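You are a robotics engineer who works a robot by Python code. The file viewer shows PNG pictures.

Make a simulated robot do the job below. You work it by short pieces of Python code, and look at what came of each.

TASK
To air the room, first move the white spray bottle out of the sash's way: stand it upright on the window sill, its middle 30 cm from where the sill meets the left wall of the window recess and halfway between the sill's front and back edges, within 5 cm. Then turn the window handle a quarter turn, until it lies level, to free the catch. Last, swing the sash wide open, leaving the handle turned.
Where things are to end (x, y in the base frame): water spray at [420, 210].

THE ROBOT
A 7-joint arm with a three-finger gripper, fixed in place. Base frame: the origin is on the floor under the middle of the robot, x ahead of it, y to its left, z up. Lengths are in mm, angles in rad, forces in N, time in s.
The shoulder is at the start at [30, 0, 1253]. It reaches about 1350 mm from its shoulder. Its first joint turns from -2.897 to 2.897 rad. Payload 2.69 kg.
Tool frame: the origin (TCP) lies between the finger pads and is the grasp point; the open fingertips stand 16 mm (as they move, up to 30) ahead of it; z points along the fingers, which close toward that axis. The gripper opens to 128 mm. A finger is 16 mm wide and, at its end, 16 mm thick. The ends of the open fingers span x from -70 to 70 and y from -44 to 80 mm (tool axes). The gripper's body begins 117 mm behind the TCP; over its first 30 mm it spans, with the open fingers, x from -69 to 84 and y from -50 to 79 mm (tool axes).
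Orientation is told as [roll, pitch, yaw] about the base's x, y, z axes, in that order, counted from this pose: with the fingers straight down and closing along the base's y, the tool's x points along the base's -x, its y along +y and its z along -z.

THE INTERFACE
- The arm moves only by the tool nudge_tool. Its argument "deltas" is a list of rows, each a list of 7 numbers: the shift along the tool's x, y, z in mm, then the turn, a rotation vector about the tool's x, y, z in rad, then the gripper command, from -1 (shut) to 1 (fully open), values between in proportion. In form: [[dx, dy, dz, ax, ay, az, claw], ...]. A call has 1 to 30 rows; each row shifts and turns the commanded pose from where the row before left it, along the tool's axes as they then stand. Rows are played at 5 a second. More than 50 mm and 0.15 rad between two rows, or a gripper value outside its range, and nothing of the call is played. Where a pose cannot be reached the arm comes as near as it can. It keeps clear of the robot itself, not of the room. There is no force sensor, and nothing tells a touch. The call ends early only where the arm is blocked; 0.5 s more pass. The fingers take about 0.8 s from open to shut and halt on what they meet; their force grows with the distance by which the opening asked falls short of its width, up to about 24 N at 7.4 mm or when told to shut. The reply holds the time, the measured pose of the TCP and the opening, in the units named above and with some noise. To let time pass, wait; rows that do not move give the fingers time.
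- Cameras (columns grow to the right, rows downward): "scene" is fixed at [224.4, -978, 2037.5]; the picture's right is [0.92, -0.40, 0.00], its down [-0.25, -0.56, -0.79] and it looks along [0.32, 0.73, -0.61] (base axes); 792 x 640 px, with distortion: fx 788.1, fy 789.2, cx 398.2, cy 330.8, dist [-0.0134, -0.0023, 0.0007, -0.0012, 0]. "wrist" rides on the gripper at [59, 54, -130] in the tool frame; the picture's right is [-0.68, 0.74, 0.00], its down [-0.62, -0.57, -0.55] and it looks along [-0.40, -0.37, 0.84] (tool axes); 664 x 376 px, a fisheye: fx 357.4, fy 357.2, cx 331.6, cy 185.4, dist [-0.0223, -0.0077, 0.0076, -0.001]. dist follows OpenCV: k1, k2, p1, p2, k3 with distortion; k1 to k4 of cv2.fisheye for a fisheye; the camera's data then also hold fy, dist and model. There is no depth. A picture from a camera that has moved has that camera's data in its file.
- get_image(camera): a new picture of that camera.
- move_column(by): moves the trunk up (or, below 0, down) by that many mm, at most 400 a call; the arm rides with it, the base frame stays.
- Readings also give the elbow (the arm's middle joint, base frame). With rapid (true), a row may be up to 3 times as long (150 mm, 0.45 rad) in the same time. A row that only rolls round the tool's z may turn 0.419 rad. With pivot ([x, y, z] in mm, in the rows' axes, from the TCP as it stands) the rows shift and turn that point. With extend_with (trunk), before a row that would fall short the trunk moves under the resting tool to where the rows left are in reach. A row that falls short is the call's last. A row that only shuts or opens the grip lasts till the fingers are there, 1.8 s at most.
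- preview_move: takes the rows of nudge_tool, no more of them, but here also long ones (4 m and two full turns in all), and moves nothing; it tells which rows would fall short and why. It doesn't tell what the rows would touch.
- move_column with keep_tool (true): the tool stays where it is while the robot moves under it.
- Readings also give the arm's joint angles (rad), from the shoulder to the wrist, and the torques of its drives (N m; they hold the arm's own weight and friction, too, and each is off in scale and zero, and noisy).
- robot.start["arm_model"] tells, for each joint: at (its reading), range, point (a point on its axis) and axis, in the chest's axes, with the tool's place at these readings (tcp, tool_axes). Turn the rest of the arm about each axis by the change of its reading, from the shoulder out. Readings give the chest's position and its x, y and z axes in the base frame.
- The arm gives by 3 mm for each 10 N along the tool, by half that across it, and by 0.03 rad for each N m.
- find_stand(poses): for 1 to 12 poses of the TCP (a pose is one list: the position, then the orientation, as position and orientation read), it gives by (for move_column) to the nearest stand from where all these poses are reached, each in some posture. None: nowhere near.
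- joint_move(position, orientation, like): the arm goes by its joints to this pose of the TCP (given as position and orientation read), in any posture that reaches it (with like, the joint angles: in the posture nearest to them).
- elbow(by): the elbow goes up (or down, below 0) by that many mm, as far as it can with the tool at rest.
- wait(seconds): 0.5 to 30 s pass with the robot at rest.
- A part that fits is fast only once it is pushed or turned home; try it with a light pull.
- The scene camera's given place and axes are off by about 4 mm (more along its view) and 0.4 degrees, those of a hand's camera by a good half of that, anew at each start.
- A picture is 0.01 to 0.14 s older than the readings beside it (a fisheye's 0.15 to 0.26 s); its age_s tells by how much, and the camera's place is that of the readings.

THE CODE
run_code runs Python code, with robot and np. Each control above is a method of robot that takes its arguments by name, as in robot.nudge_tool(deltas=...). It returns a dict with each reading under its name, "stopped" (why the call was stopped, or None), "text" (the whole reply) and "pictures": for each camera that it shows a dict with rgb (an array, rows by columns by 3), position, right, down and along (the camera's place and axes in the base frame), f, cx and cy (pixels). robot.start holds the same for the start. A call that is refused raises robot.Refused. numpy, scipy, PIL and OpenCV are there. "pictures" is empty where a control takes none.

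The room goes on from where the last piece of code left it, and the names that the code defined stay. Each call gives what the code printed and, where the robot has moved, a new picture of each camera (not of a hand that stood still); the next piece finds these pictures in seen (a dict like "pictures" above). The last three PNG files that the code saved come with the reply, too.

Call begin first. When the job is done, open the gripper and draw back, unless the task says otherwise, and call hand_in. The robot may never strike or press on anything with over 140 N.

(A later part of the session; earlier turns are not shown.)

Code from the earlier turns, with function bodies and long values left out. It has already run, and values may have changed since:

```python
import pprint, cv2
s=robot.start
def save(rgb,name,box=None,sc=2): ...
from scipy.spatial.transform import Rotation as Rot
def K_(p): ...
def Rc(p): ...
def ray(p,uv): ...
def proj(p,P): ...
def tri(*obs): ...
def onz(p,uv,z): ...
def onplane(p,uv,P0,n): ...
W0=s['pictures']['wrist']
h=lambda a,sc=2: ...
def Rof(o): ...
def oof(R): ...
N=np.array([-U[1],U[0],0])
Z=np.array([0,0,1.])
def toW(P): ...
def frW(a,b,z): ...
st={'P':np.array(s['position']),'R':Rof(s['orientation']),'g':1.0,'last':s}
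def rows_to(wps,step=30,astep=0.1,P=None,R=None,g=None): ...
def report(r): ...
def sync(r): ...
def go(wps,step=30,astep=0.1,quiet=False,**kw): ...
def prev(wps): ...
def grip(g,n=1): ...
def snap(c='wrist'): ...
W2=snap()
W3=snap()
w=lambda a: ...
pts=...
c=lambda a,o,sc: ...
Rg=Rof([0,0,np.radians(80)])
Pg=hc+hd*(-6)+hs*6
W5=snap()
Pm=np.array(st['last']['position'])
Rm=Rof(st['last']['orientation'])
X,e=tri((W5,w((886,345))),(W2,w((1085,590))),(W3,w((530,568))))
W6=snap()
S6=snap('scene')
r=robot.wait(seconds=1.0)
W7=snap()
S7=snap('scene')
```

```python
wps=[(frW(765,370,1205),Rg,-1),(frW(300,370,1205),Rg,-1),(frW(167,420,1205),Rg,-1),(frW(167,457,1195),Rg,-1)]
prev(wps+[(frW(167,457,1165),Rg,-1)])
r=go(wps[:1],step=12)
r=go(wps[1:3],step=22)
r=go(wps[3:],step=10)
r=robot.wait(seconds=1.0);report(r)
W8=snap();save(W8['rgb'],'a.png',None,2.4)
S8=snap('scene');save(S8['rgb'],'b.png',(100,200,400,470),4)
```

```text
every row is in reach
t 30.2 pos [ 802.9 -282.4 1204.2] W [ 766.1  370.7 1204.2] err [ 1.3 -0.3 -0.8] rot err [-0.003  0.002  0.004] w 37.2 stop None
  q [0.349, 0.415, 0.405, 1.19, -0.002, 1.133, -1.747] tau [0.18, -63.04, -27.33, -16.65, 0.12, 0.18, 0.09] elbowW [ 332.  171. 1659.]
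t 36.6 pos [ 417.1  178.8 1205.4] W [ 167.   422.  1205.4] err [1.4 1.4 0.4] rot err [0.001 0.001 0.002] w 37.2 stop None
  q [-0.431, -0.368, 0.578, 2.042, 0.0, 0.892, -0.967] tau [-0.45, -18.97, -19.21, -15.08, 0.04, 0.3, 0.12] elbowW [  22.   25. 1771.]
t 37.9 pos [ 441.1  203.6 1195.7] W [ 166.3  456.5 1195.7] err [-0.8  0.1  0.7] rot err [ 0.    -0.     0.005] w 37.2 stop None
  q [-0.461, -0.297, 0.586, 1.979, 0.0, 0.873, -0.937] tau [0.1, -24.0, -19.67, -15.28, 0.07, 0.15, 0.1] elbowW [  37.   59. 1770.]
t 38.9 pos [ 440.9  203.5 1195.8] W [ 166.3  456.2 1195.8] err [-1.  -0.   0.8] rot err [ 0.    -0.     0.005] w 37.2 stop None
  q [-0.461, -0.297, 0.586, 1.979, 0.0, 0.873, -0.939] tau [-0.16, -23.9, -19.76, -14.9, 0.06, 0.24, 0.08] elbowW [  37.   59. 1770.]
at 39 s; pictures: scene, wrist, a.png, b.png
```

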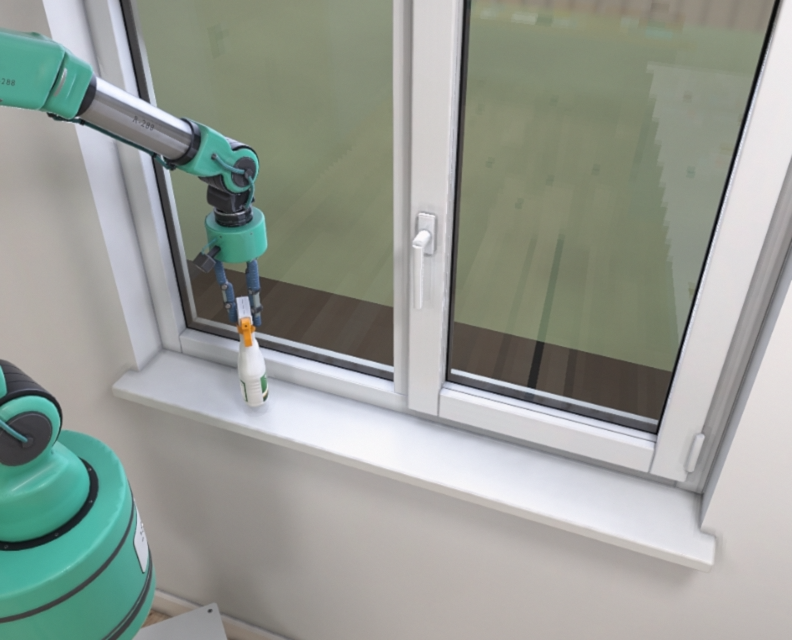

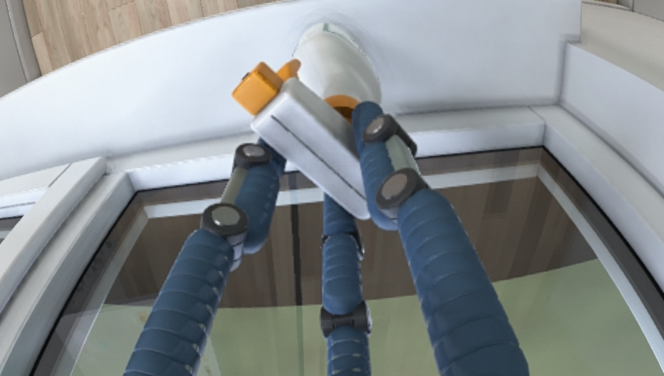

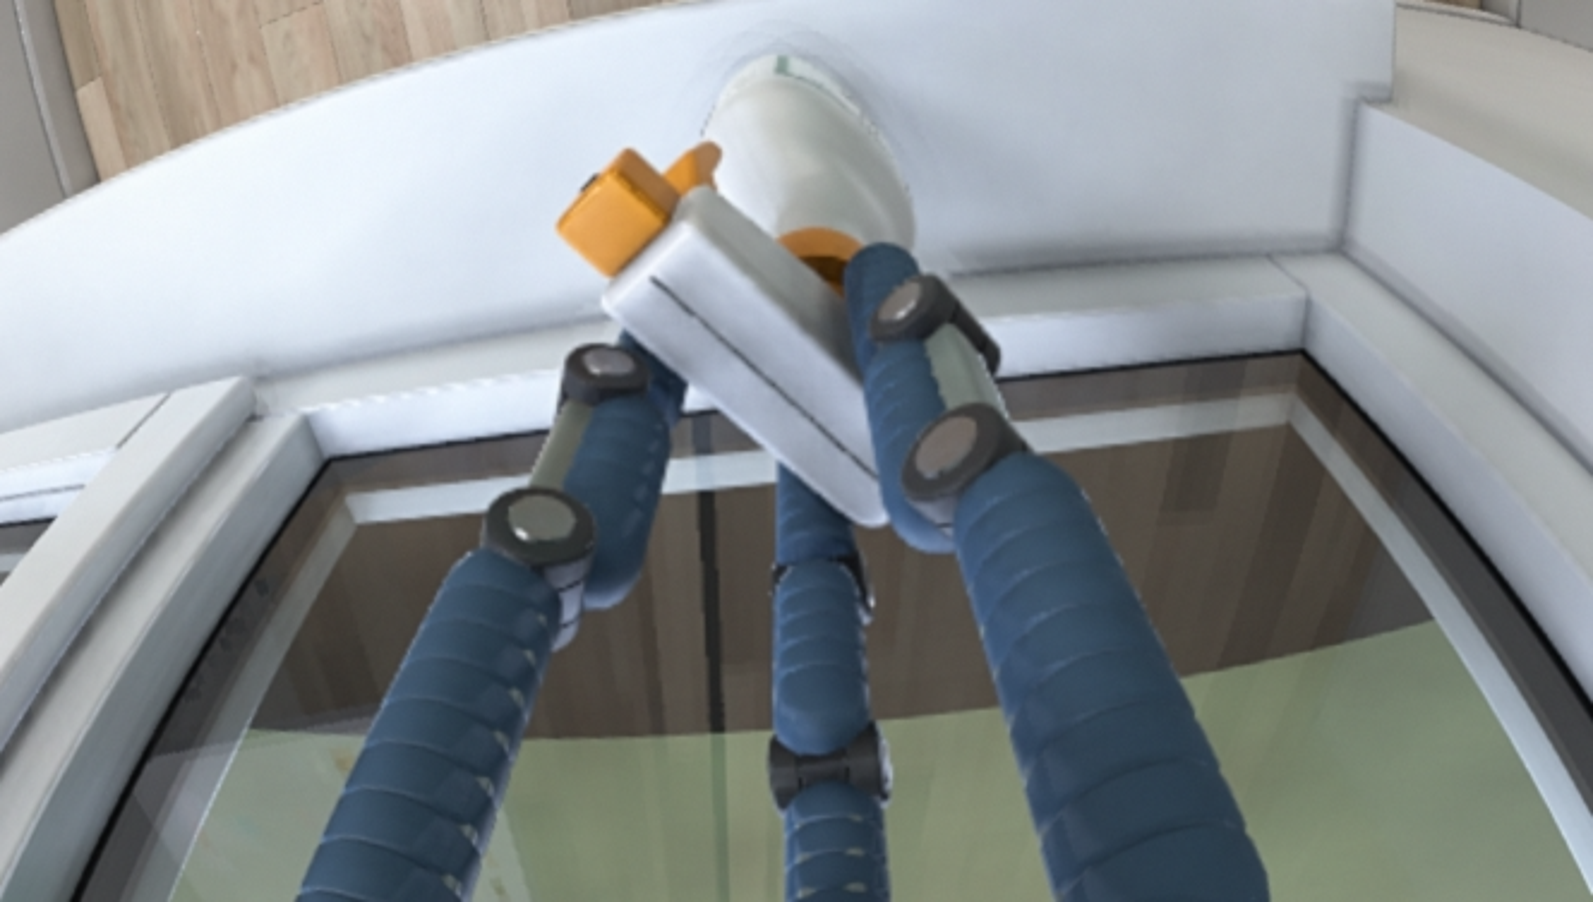

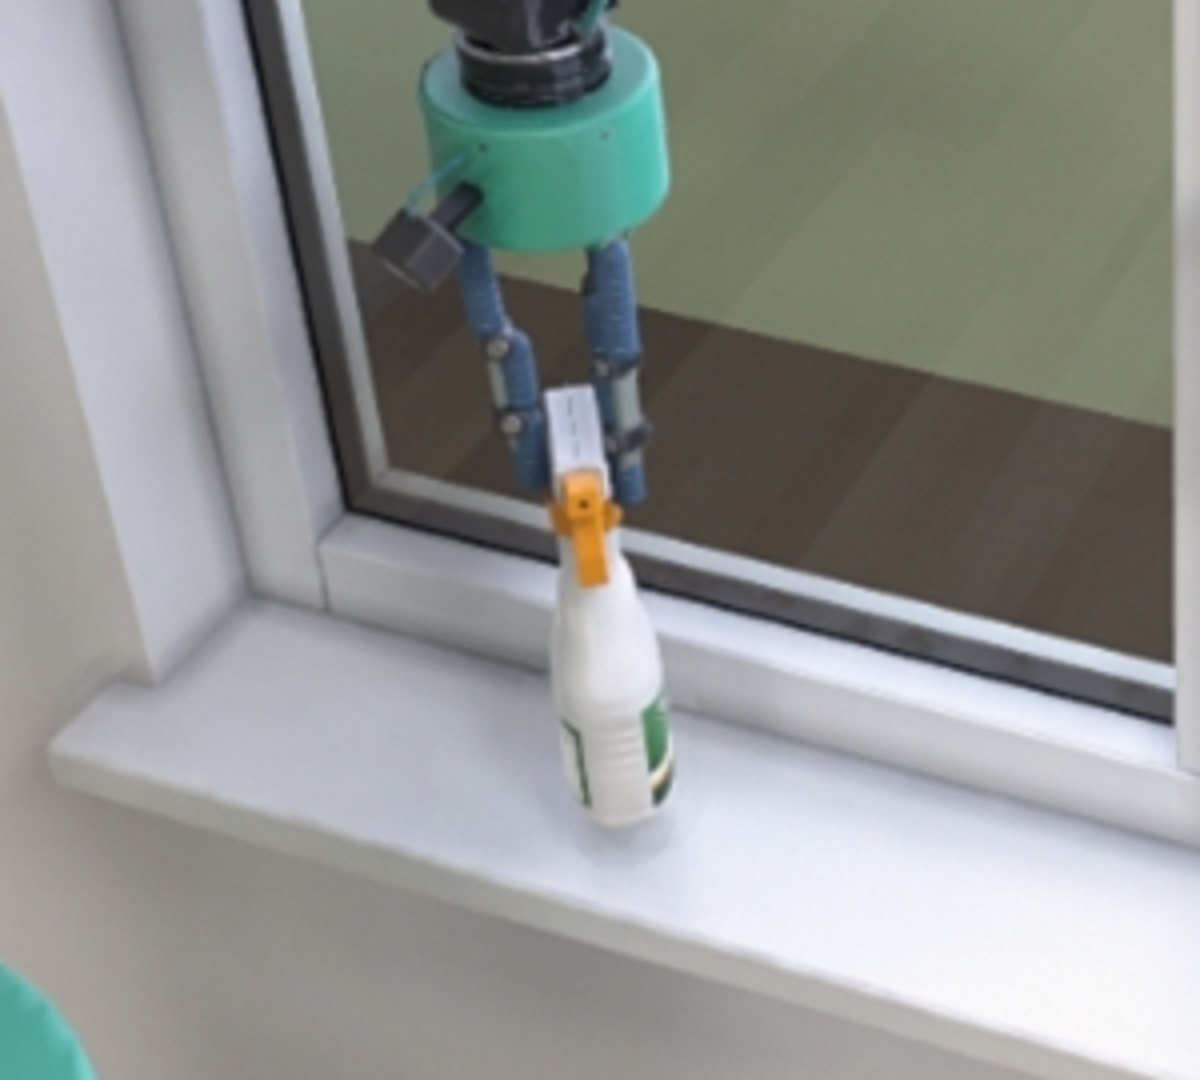

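```python
for n,a in [('recLF',(1362,101)),('recLB',(1341,251))]: print(n,toW(onz(W8,w(a),944)))
r=go([(frW(167,458,1174),Rg,-1)],step=6)
for z in (1170,1167.5,1165.5):
    r=go([(frW(167,458,z),Rg,-1)],step=3)
r=robot.wait(seconds=0.5);report(r)
S8=snap('scene');save(S8['rgb'],'b.png',(180,270,330,440),6)
```

```text
recLF [-126.161  452.745  944.   ]
recLB [-121.399  537.441  944.   ]
t 40.1 pos [ 442.2  204.3 1173.2] W [ 166.6  457.7 1173.2] err [-0.5  0.1 -0.8] rot err [-0.001  0.002  0.005] w 37.2 stop None
  q [-0.461, -0.281, 0.609, 1.984, 0.0, 0.831, -0.939] tau [-0.79, -24.09, -19.87, -14.89, 0.01, 0.1, 0.09] elbowW [  40.   76. 1766.]
t 40.9 pos [ 442.7  203.6 1169.2] W [ 167.5  457.6 1169.2] err [ 0.  -0.6 -0.8] rot err [-0.001  0.002  0.005] w 37.2 stop None
  q [-0.459, -0.278, 0.613, 1.984, 0.0, 0.822, -0.941] tau [-0.66, -24.79, -19.96, -14.75, -0.05, 0.17, 0.18] elbowW [  39.   76. 1764.]
t 41.3 pos [ 442.8  203.6 1168.8] W [ 167.5  457.7 1168.8] err [ 0.1 -0.6  1.3] rot err [0.    0.002 0.005] w 37.2 stop None
  q [-0.459, -0.276, 0.614, 1.984, 0.0, 0.82, -0.941] tau [0.23, -21.36, -18.73, -13.42, 0.15, 0.08, 0.06] elbowW [  39.   76. 1764.]
t 41.7 pos [ 443.   203.4 1168.8] W [ 167.8  457.7 1168.8] err [ 0.3 -0.8  3.3] rot err [0.    0.002 0.005] w 37.2 stop None
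  q [-0.457, -0.276, 0.614, 1.984, 0.002, 0.822, -0.942] tau [-0.04, -18.27, -16.3, -11.24, -0.01, -0.13, 0.19] elbowW [  41.   77. 1762.]
t 42.2 pos [ 442.9  203.2 1168.8] W [ 167.9  457.5 1168.8] err [ 0.2 -1.   3.3] rot err [0.002 0.002 0.005] w 37.2 stop None
  q [-0.457, -0.276, 0.614, 1.984, 0.003, 0.82, -0.944] tau [0.06, -19.04, -16.71, -11.37, -0.21, 0.2, 0.15] elbowW [  39.   78. 1764.]
at 42 s; pictures: scene, wrist, b.png
```

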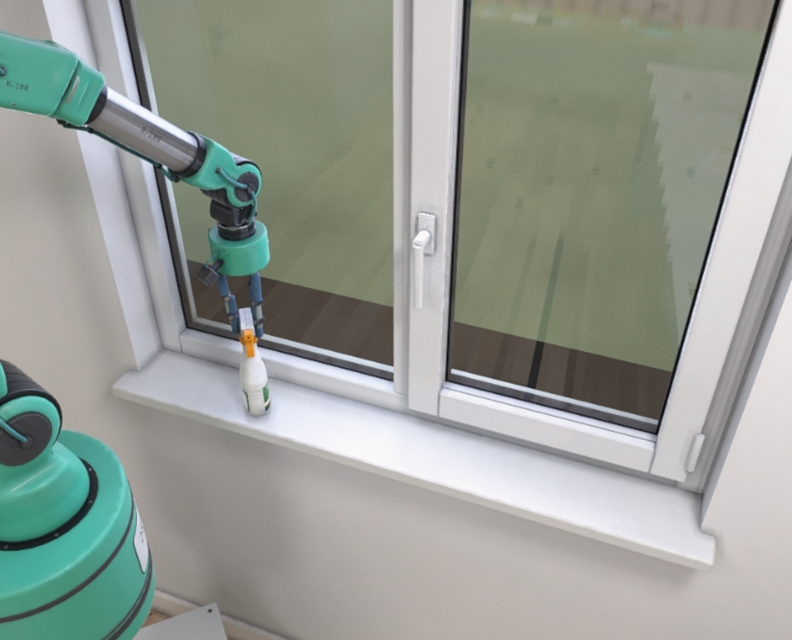

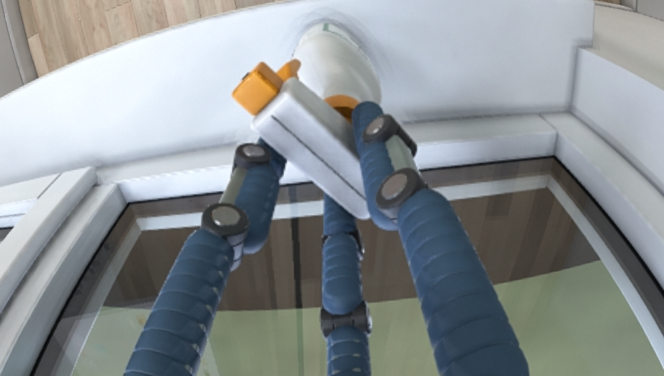

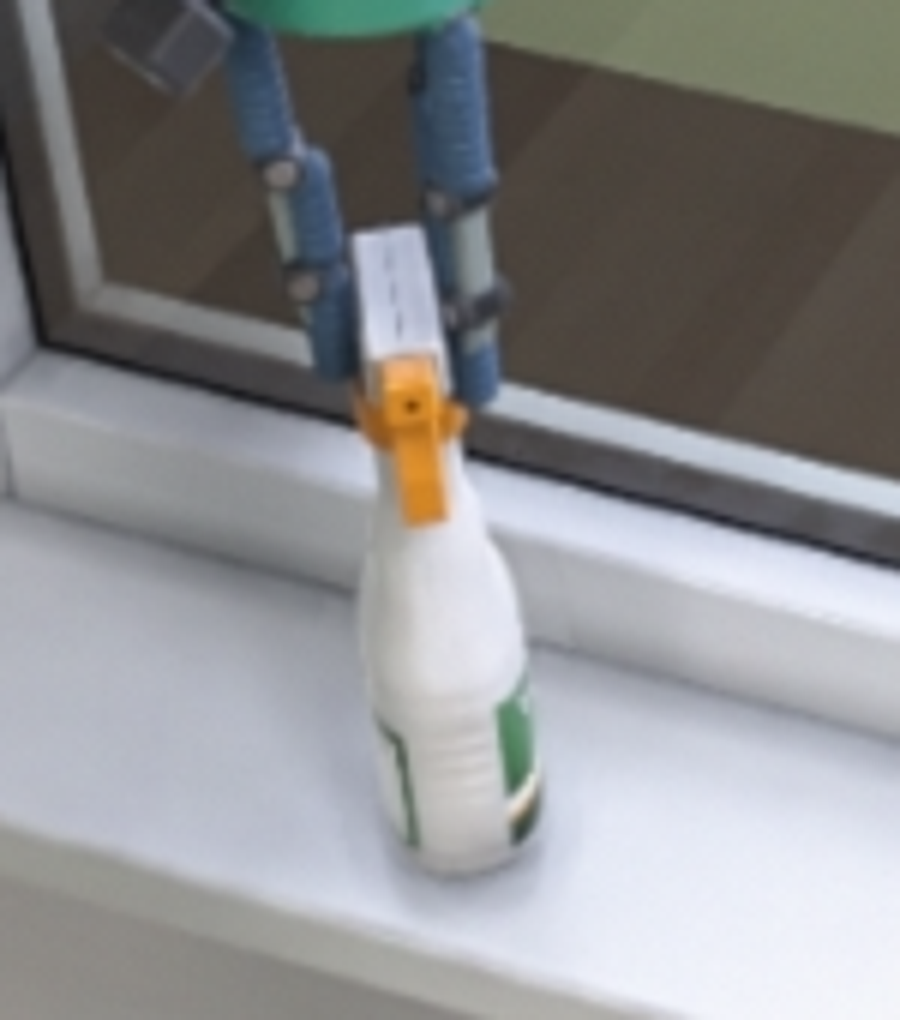

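```python
r=go([(frW(167,458,1167.5),Rg,-1)],step=3)
r=robot.nudge_tool(deltas=[[0,0,0,0,0,0,g] for g in (-0.55,-0.48,-0.42,-0.36,-0.3,-0.24,-0.18,-0.1,0,0.1,0.1)]);st['g']=0.1;report(r)
robot.wait(seconds=1.0)
W9=snap();save(W9['rgb'],'a.png',None,2)
r=go([(frW(167,458,1260),Rg,0.1)],step=15)
robot.wait(seconds=0.6)
W10=snap();save(W10['rgb'],'b.png',None,2.4)
S9=snap('scene');save(S9['rgb'],'c.png',(180,270,330,440),6)
```

```text
t 42.8 pos [ 442.1  204.7 1169.3] W [ 166.3  457.9 1169.3] err [-0.6  0.5  1.8] rot err [-0.    -0.001  0.005] w 37.2 stop None
  q [-0.461, -0.279, 0.614, 1.988, -0.002, 0.817, -0.937] tau [-0.17, -20.52, -18.24, -13.19, 0.13, 0.31, 0.09] elbowW [  39.   76. 1760.]
t 46.6 pos [ 443.4  204.1 1168. ] W [ 167.6  458.4 1168. ] err [ 0.7 -0.1  0.5] rot err [-0.    -0.001  0.004] w 70.3 stop None
  q [-0.459, -0.278, 0.616, 1.988, -0.002, 0.813, -0.937] tau [0.08, -21.63, -17.76, -12.7, 0.09, 0.13, 0.06] elbowW [  40.   74. 1763.]
t 49.5 pos [ 442.9  204.3 1258.7] W [ 167.1  458.2 1258.7] err [ 0.2  0.1 -1.3] rot err [-0.001 -0.003  0.004] w 70.3 stop None
  q [-0.461, -0.33, 0.517, 1.951, -0.002, 0.998, -0.937] tau [-0.38, -19.05, -18.16, -14.56, 0.09, 0.27, 0.15] elbowW [  23.   27. 1772.]
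at 50 s; pictures: scene, wrist, a.png, b.png, c.png
```

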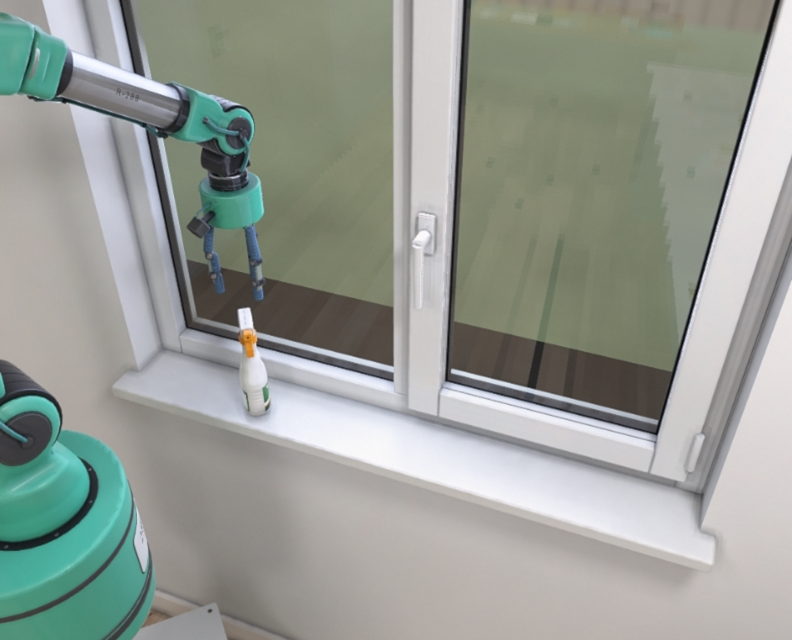

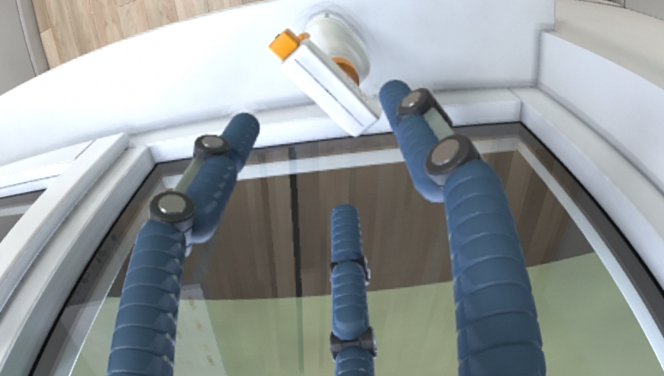

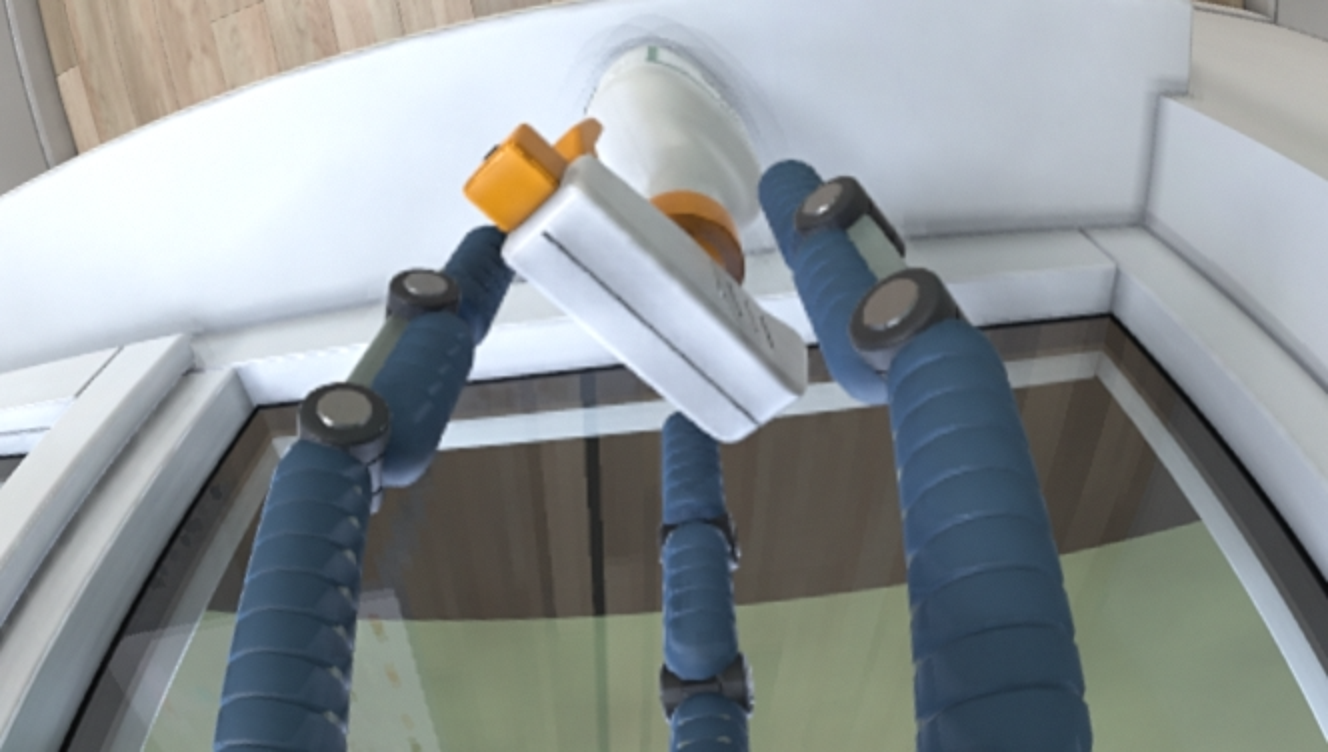

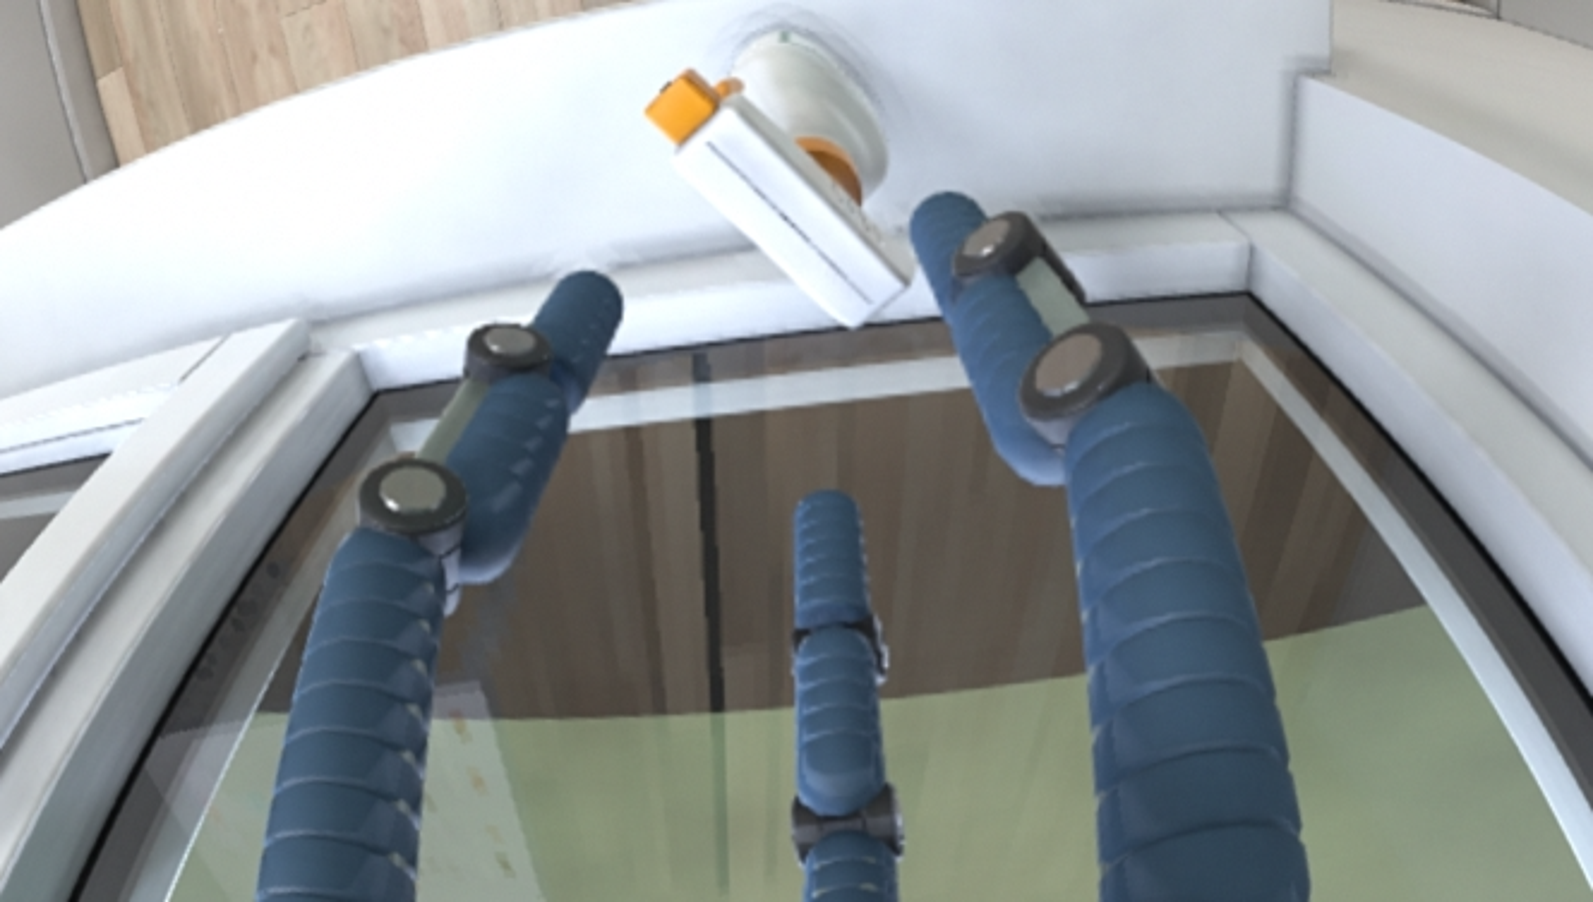

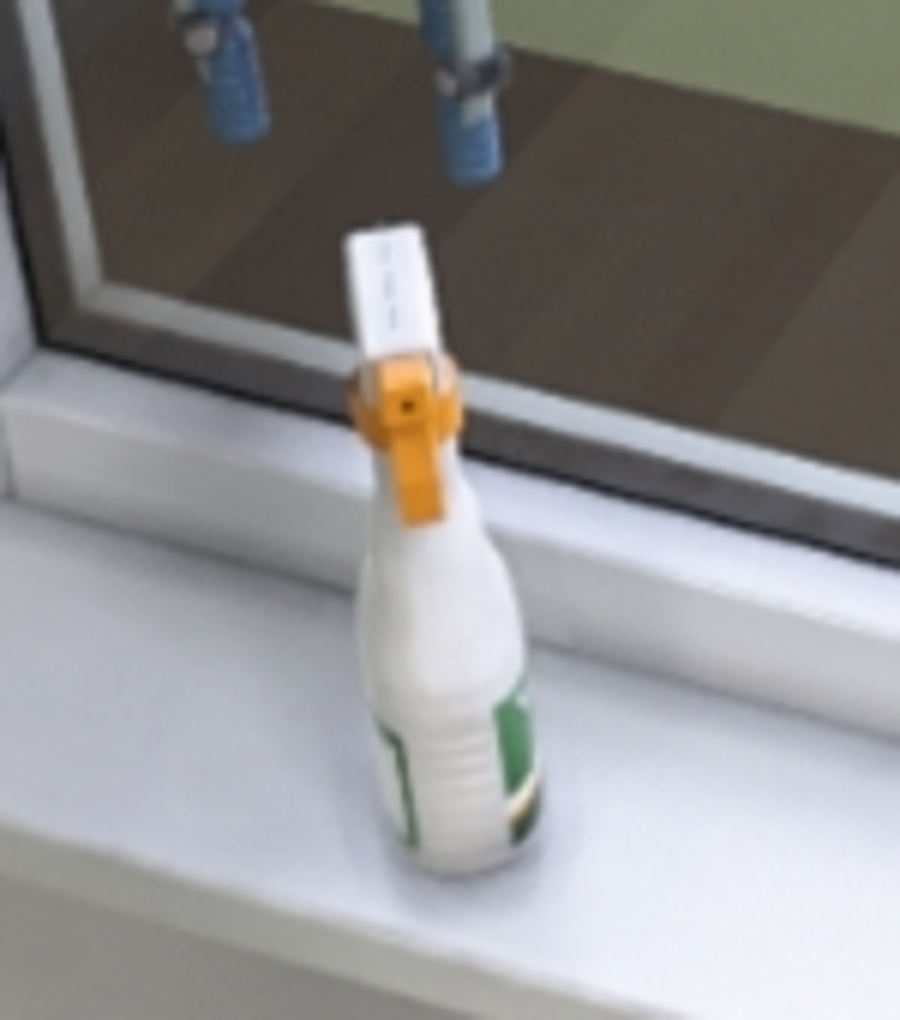

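```python
from scipy.optimize import least_squares
am=s['arm_model'];q0=np.array(am['at']);AP=np.array(am['point']);AX=np.array(am['axis']);AX/=np.linalg.norm(AX,axis=1)[:,None];RNG=np.array(am['range'])
TA=np.array(am['tool_axes']).T
def fk(q,chest=None):
    chest=np.array(st['last']['chest position']) if chest is None else chest
    R=np.eye(3);t=np.zeros(3);ps=[];ax=[]
    for i in range(7):
        ps.append(R@AP[i]+t+chest);ax.append(R@AX[i])
        Ri=Rot.from_rotvec(AX[i]*(q[i]-q0[i])).as_matrix()
        t=R@(AP[i]-Ri@AP[i])+t;R=R@Ri
    return R@np.array(am['tcp'])+t+chest,R@TA,np.array(ps),np.array(ax)
def ik(P,R,qi,chest=None):
    def f(q):
        p,r,_,_=fk(q,chest);return np.r_[(p-P),300*Rot.from_matrix(r@R.T).as_rotvec(),0.5*(q-qi)]
    o=least_squares(f,np.clip(qi,RNG[:,0]+1e-3,RNG[:,1]-1e-3),bounds=(RNG[:,0],RNG[:,1]));return o.x,np.linalg.norm(o.fun[:6])
q=np.array(st['last']['joint angles']);p,R,ps,ax=fk(q);print(p,st['last']['position'])
def RW(x,z):
    x=np.array(x,float);z=np.array(z,float);return np.array([x,np.cross(z,x),z]).T
rot=lambda ax,deg:Rot.from_rotvec(np.array(ax)*np.radians(deg)).as_matrix()
HP=frW(495,476,1385);HG=frW(984,515,1385)
def interp_ik(P0,Ra,P1,Rb,q,n=8,chest=None):
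    rv=Rot.from_matrix(Ra.T@Rb).as_rotvec()
    for t in np.linspace(0,1,n+1)[1:]:
        q,e=ik(P0+(P1-P0)*t,Ra@Rot.from_rotvec(rv*t).as_matrix(),q,chest)
    return q,e
for name,x in (('xdown',-Z),('xup',Z)):
    Rh=RW(x,N);print(name)
    q1,e=interp_ik(st['P'],st['R'],frW(495,330,1330),Rh,q,14);print('pre',q1,e)
    q1,e=interp_ik(frW(495,330,1330),Rh,HP-Z*60,Rh,q1,3);print('grasp',q1,e)
    for d in (30,60,90):
        M=rot(-N,d);q1,e=ik(HP+M@(-Z*60),M@Rh,q1);print('turn',d,q1,round(e,1))
    Pt=HP+M@(-Z*60);Rt=M@Rh
    for d in (10,20,30,40,50):
        M=rot(Z,d);q1,e=ik(HG+M@(Pt-HG),M@Rt,q1);ps=fk(q1)[2];print('pull',d,q1,round(e,1),'elb',toW(ps[3]).round(0),'wr',toW(ps[5]).round(0))
print('lamp',toW(onz(W0,(137,238),750)),'table corner',toW(onz(W0,(219,93),750)),toW(onz(W0,(241,266),750)),'leg',toW(onz(W0,(252,53),0)), 'room corner',toW(onz(W0,(384,187),0)))
```

```text
[ 443.217  204.038 1260.947] [442.9, 204.3, 1258.7]
xdown
pre [ 0.727 -0.289  0.959  1.815  1.62   1.533 -2.486] 0.00013760371202031237
grasp [ 0.434 -0.23   0.96   1.745  1.854  1.354 -2.506] 0.0001322057992460939
turn 30 [ 0.454 -0.239  1.025  1.63   1.826  1.351 -2.968] 0.0
turn 60 [ 0.471 -0.65   1.658  1.034  1.642  1.274 -3.002] 38.0
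turn 90 [ 0.436 -0.714  1.658  0.859  1.361  1.171 -3.002] 129.7
pull 10 [ 0.588 -0.509  1.658  0.641  1.37   1.546 -3.002] 138.4 elb [ 155.   48. 1566.] wr [ 651.  149. 1499.]
pull 20 [ 0.689 -0.014  1.658  0.035  1.456  1.974 -3.002] 129.3 elb [ 288.   48. 1464.] wr [ 796.   99. 1454.]
pull 30 [ 0.76   0.005  1.658  0.035  1.479  2.007 -3.002] 113.1 elb [ 293.   29. 1459.] wr [ 804.   43. 1439.]
pull 40 [ 0.821  0.027  1.658  0.035  1.506  2.007 -3.002] 138.6 elb [ 298.   12. 1453.] wr [ 807.   -4. 1422.]
pull 50 [ 0.857  0.192  1.498  0.035  1.517  2.007 -3.002] 189.0 elb [ 342.   -1. 1446.] wr [ 850.  -35. 1413.]
xup
pre [ 0.728 -0.689  1.502  1.457 -1.531 -1.524 -2.27 ] 0.0004412687236707283
grasp [ 0.435 -0.613  1.509  1.368 -1.339 -1.301 -2.296] 0.00012981369696839427
turn 30 [ 0.454 -0.615  1.591  1.221 -1.369 -1.302 -2.749] 0.0
turn 60 [ 0.471 -0.65   1.658  1.034 -1.5   -1.275 -3.002] 37.9
turn 90 [ 0.436 -0.714  1.658  0.859 -1.781 -1.171 -3.002] 129.6
pull 10 [ 0.588 -0.509  1.658  0.64  -1.771 -1.546 -3.002] 138.2 elb [ 155.   48. 1566.] wr [ 651.  149. 1499.]
pull 20 [ 0.689 -0.015  1.658  0.035 -1.685 -1.975 -3.002] 129.1 elb [ 288.   48. 1464.] wr [ 796.   99. 1454.]
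pull 30 [ 0.76   0.005  1.658  0.035 -1.662 -2.007 -3.002] 112.9 elb [ 293.   29. 1459.] wr [ 803.   43. 1439.]
pull 40 [ 0.821  0.026  1.658  0.035 -1.636 -2.007 -3.002] 138.5 elb [ 298.   12. 1453.] wr [ 807.   -4. 1422.]
pull 50 [ 0.857  0.192  1.498  0.035 -1.624 -2.007 -3.002] 189.0 elb [ 342.   -1. 1446.] wr [ 850.  -35. 1413.]
lamp [1457.999 -679.775  750.   ] table corner [ 836.779 -221.334  750.   ] [1567.062 -221.636  750.   ] leg [ 875.143 -276.328    0.   ] room corner [1641.186  465.832    0.   ]
at 50 s; pictures: none, as the robot has not moved
```

```python
Rh=RW(Z,N)
r=go([(frW(300,380,1370),Rg,0.1),(frW(470,280,1380),Rg,0.1)],step=30)
qa=np.array(r['joint angles'])
qb,e=ik(frW(495,320,1330),Rh,np.array([0.727,-0.289,0.959,1.815,1.62,1.533,0.65]));print(qb,e)
wps=[]
for t in np.linspace(0,1,9)[1:]:
    p,R,ps,_=fk(qa+(qb-qa)*t);wps.append((p,R,0.1));print(toW(p).round(0),toW(R[:,2]).round(2),toW(ps[5]).round(0),toW(ps[3]).round(0))
wps[-1]=(frW(495,320,1330),Rh,0.1)
prev(wps)
```

```text
t 53.4 pos [ 529.8 -137.9 1379.3] W [ 471.2  278.8 1379.3] err [-0.1 -1.7 -0.7] rot err [ 0.003 -0.002  0.004] w 70.3 stop None
  q [0.271, -0.236, 0.394, 1.751, 0.002, 1.23, -1.67] tau [-0.83, -24.35, -18.51, -15.39, 0.01, 0.17, 0.16] elbowW [  42.   36. 1786.]
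[ 0.748 -0.289  0.958  1.817  1.603  1.546  0.656] 2.930919758102736e-05
[ 442.  288. 1345.] [-0.18  0.13 -0.98] [ 491.  252. 1618.] [  56.   38. 1780.]
[ 417.  302. 1322.] [-0.32  0.28 -0.91] [ 505.  224. 1576.] [  70.   41. 1772.]
[ 402.  319. 1310.] [-0.41  0.44 -0.8 ] [ 515.  195. 1534.] [  85.   43. 1763.]
[ 398.  335. 1307.] [-0.44  0.61 -0.66] [ 521.  164. 1492.] [  99.   43. 1754.]
[ 407.  346. 1310.] [-0.41  0.76 -0.5 ] [ 521.  132. 1450.] [ 113.   41. 1743.]
[ 427.  349. 1317.] [-0.32  0.89 -0.33] [ 517.  101. 1409.] [ 126.   37. 1731.]
[ 458.  342. 1325.] [-0.18  0.97 -0.16] [ 508.   70. 1369.] [ 138.   32. 1719.]
[ 495.  320. 1330.] [0. 1. 0.] [ 495.   40. 1330.] [ 149.   26. 1706.]
every row is in reach
at 53 s; pictures: scene, wrist
```

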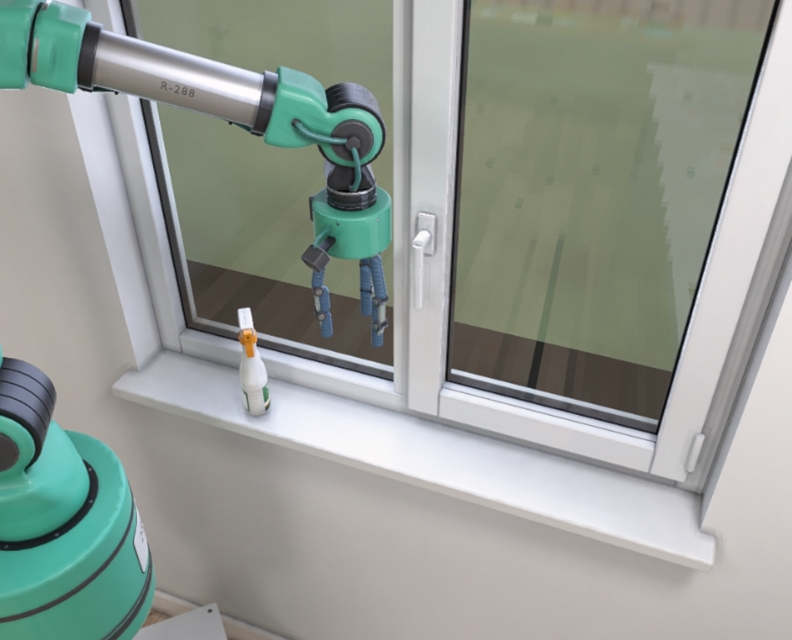

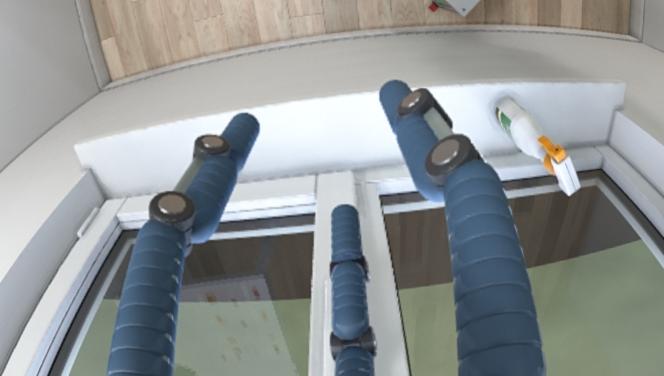

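```python
r=go(wps,step=30,astep=0.12);robot.wait(seconds=0.6)
H1=snap();save(H1['rgb'],'a.png',None,2.4)
r=go([(frW(570,360,1390),Rh,0.1)]);robot.wait(seconds=0.6)
H2=snap();save(H2['rgb'],'b.png',None,2.4)
r=go([(frW(400,370,1310),Rh,0.1)]);robot.wait(seconds=0.6)
H3=snap();save(H3['rgb'],'c.png',None,2.4)
```

```text
t 60.7 pos [ 576.9 -126.9 1329.9] W [ 496.5  319.9 1329.9] err [ 1.  -1.1 -0.1] rot err [-0.005 -0.001  0.002] w 70.3 stop None
  q [0.75, 0.019, 0.494, 2.098, 1.6, 1.552, 0.527] tau [-1.03, -29.8, -17.1, -9.25, 1.01, 1.66, 0.09] elbowW [ 203.   30. 1748.]
t 62.5 pos [ 659.3 -151.6 1390.1] W [ 572.1  361.  1390.1] err [ 2.2 -0.8  0.1] rot err [-0.006 -0.     0.009] w 70.3 stop None
  q [0.681, 0.08, 0.412, 1.946, 1.646, 1.503, 0.698] tau [-0.16, -34.91, -18.61, -11.48, 1.14, 1.47, 0.13] elbowW [ 212.   43. 1751.]
t 64.8 pos [ 545.5  -25.1 1309.5] W [ 402.2  369.4 1309.5] err [ 1.1 -2.  -0.5] rot err [-0.002 -0.002 -0.001] w 70.3 stop None
  q [0.613, -0.096, 0.555, 2.258, 1.733, 1.497, 0.415] tau [-0.02, -23.04, -16.23, -8.61, 0.82, 2.01, 0.11] elbowW [ 156.   43. 1758.]
at 65 s; pictures: scene, wrist, a.png, b.png, c.png
```

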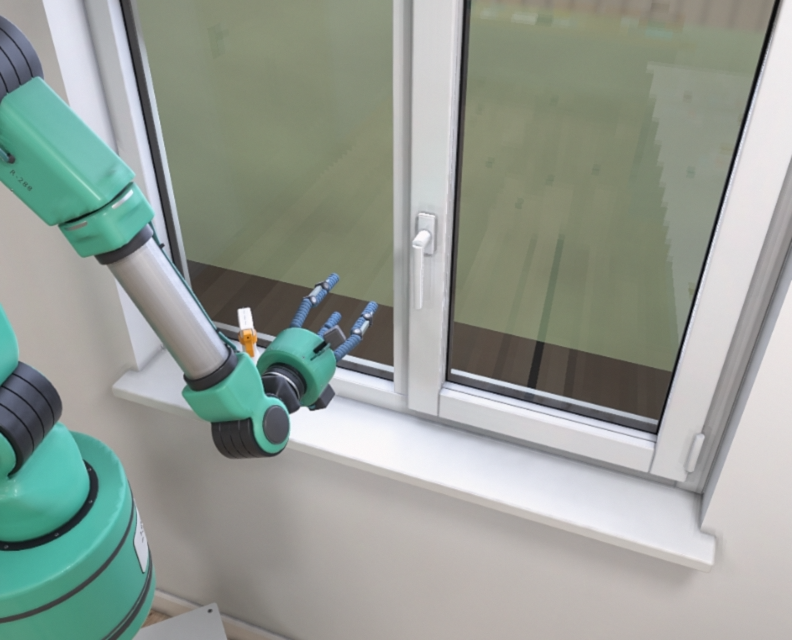

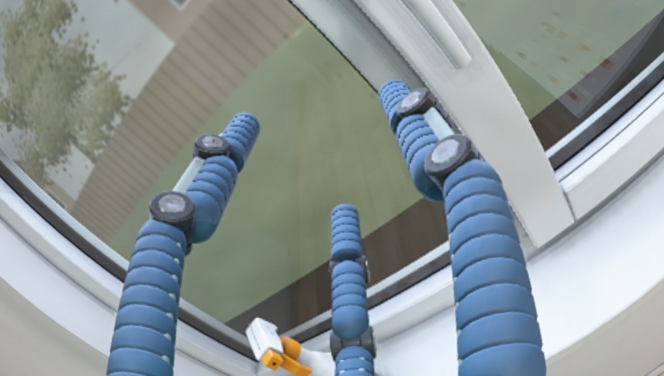

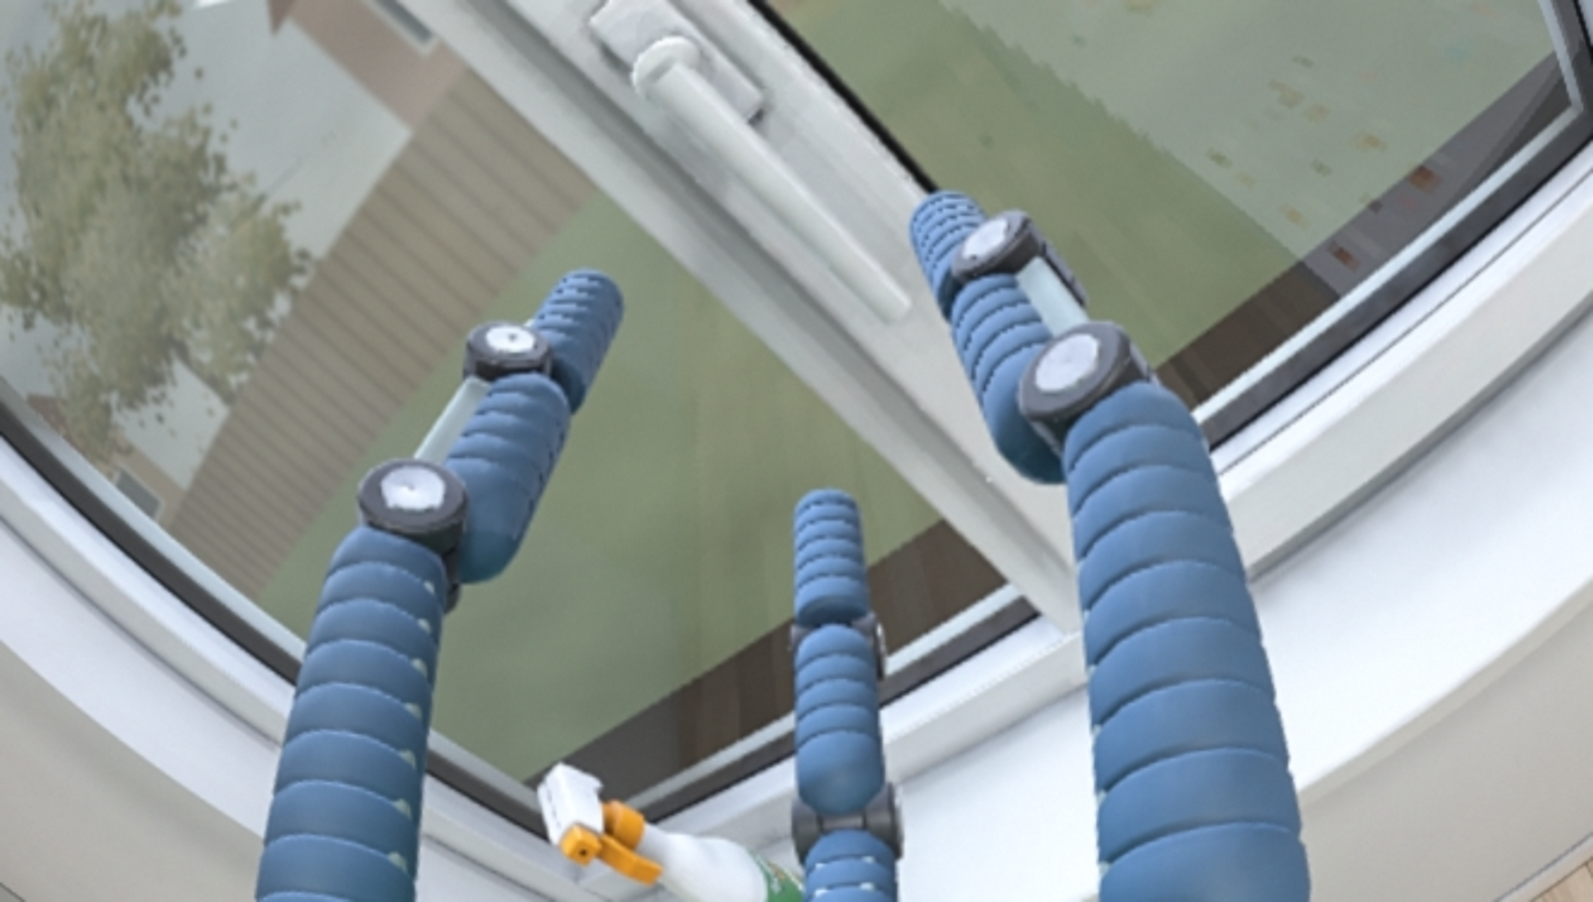

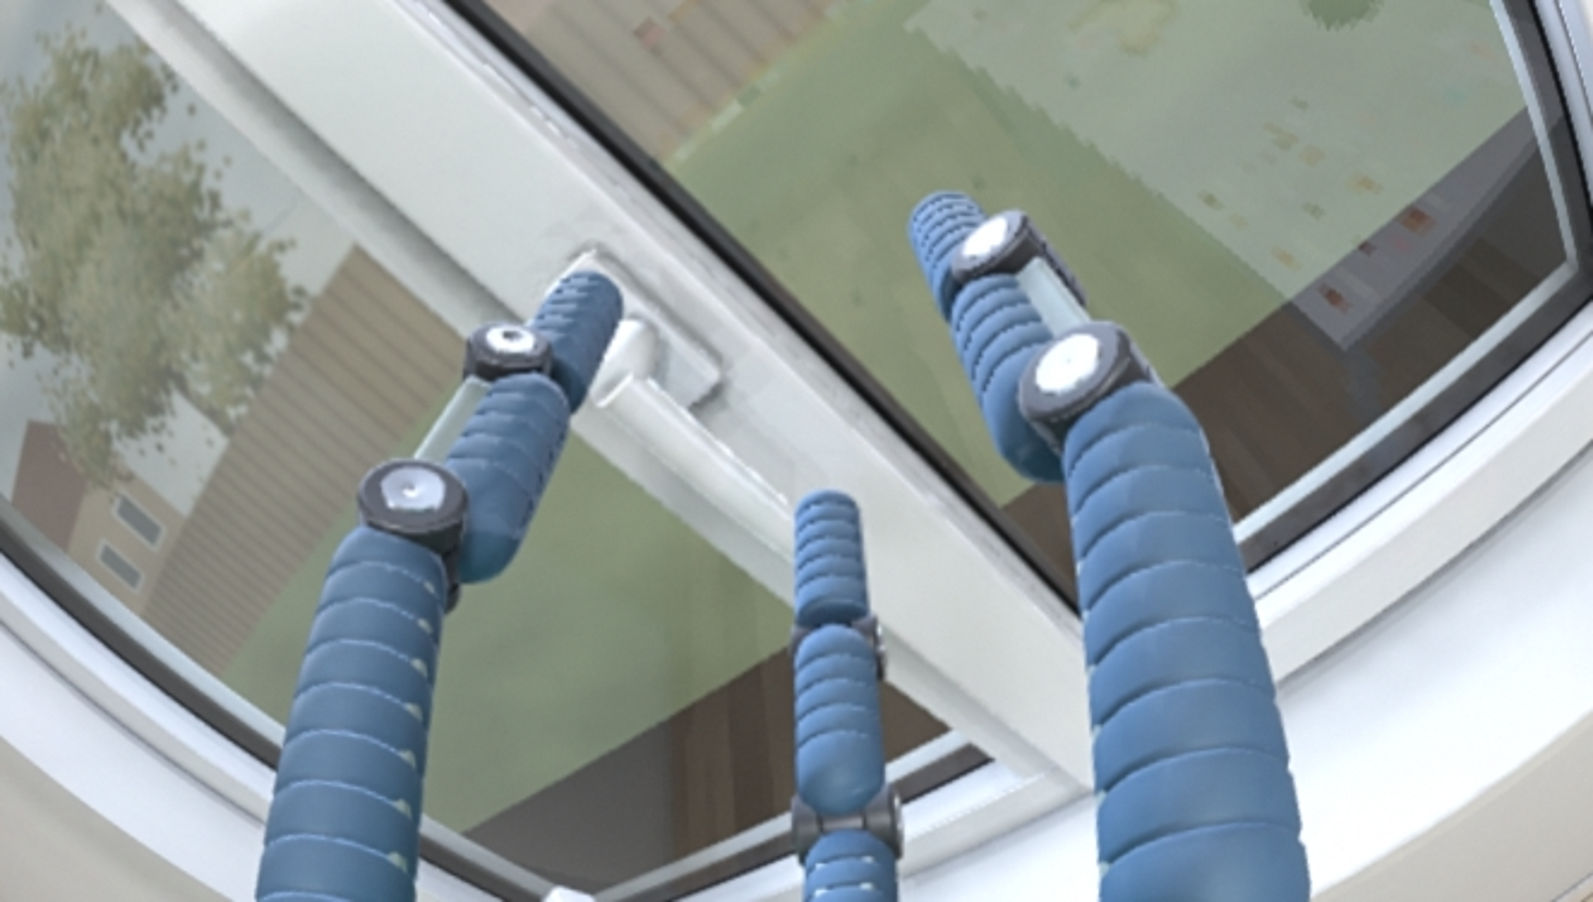

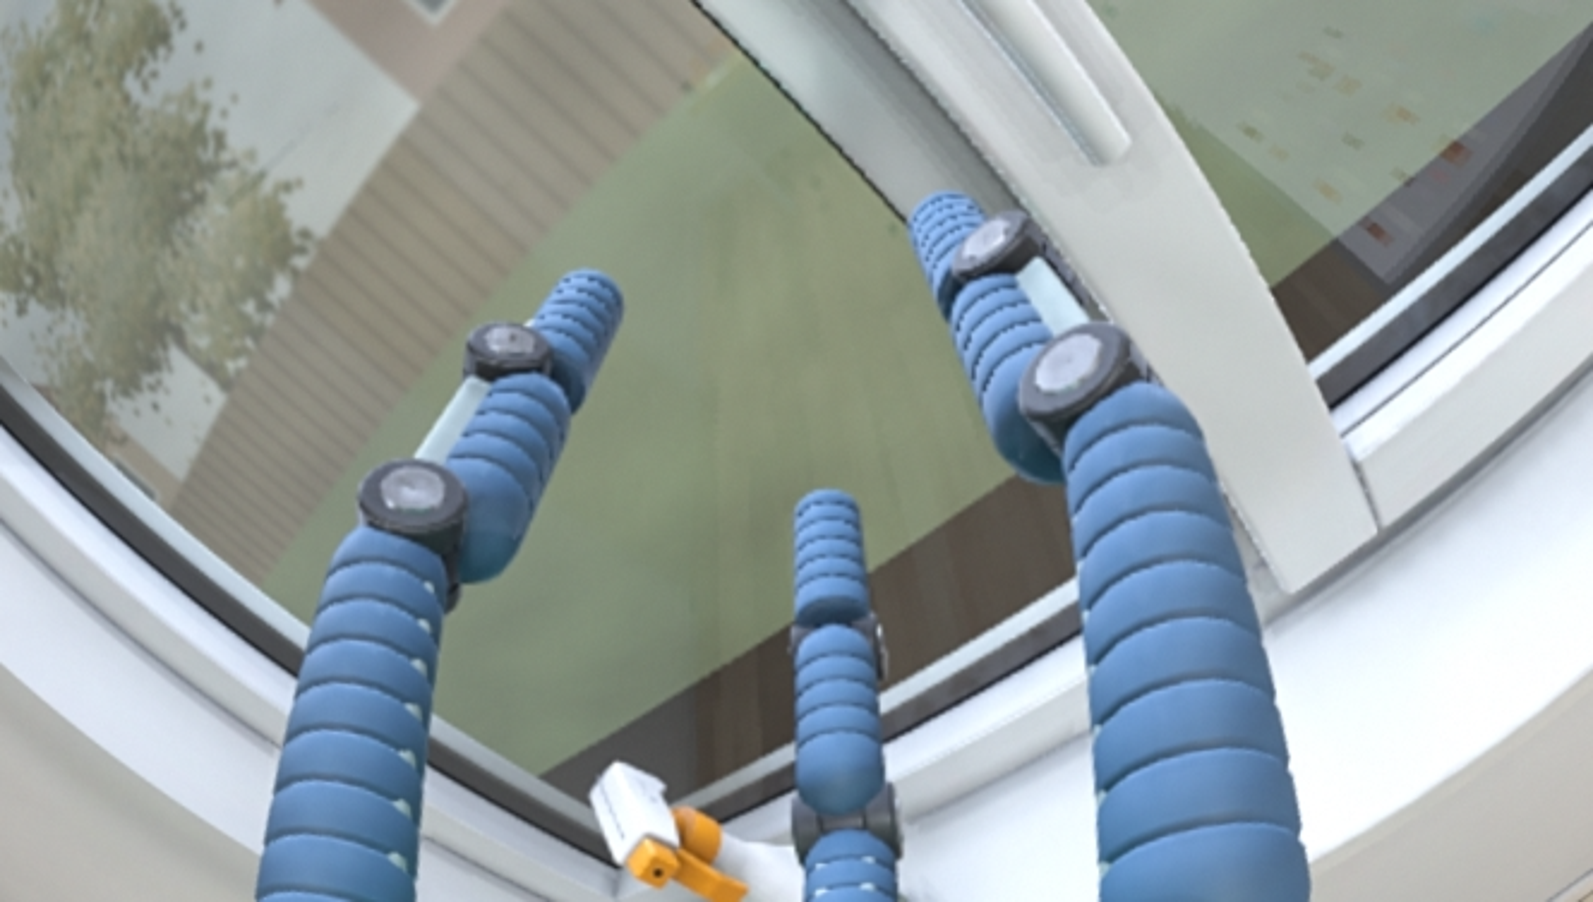

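```python
def enh(rgb):
    lab=cv2.cvtColor(rgb,cv2.COLOR_RGB2LAB);lab[...,0]=cv2.createCLAHE(3.0,(6,4)).apply(lab[...,0]);return cv2.cvtColor(lab,cv2.COLOR_LAB2RGB)
r=go([(frW(460,390,1360),Rh,1)]);robot.wait(seconds=0.7)
H4=snap();save(enh(H4['rgb']),'a.png',(180,0,500,250),4)
r=go([(frW(590,390,1390),Rh,1)]);robot.wait(seconds=0.7)
H5=snap();save(enh(H5['rgb']),'b.png',(180,80,500,330),4)
r=go([(frW(500,390,1430),Rh,1)]);robot.wait(seconds=0.7)
H6=snap();save(enh(H6['rgb']),'c.png',(180,50,500,300),4)
```

```text
t 66.7 pos [ 602.7  -53.5 1360.5] W [ 462.6  390.  1360.5] err [ 1.8 -1.9  0.5] rot err [-0.004  0.001  0.004] w 128.0 stop None
  q [0.592, -0.065, 0.476, 2.149, 1.73, 1.461, 0.569] tau [-0.79, -27.41, -16.83, -10.5, 1.01, 1.66, 0.06] elbowW [ 154.   47. 1765.]
t 68.9 pos [ 691.8 -145.3 1389.2] W [ 590.6  388.5 1389.2] err [-0.7 -1.5 -0.8] rot err [-0.005  0.001  0.007] w 128.0 stop None
  q [0.639, 0.113, 0.41, 1.895, 1.674, 1.473, 0.714] tau [-0.64, -36.47, -19.31, -12.38, 1.11, 1.56, 0.05] elbowW [ 228.   54. 1744.]
t 70.9 pos [ 627.8  -80.8 1429.4] W [ 499.7  388.5 1429.4] err [-1.2 -0.8 -0.6] rot err [-0.005  0.001 -0.002] w 128.0 stop None
  q [0.609, -0.08, 0.405, 2.073, 1.7, 1.447, 0.733] tau [-0.03, -27.88, -17.72, -12.46, 1.16, 1.54, 0.11] elbowW [ 128.   43. 1777.]
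at 72 s; pictures: scene, wrist, a.png, b.png, c.png
```

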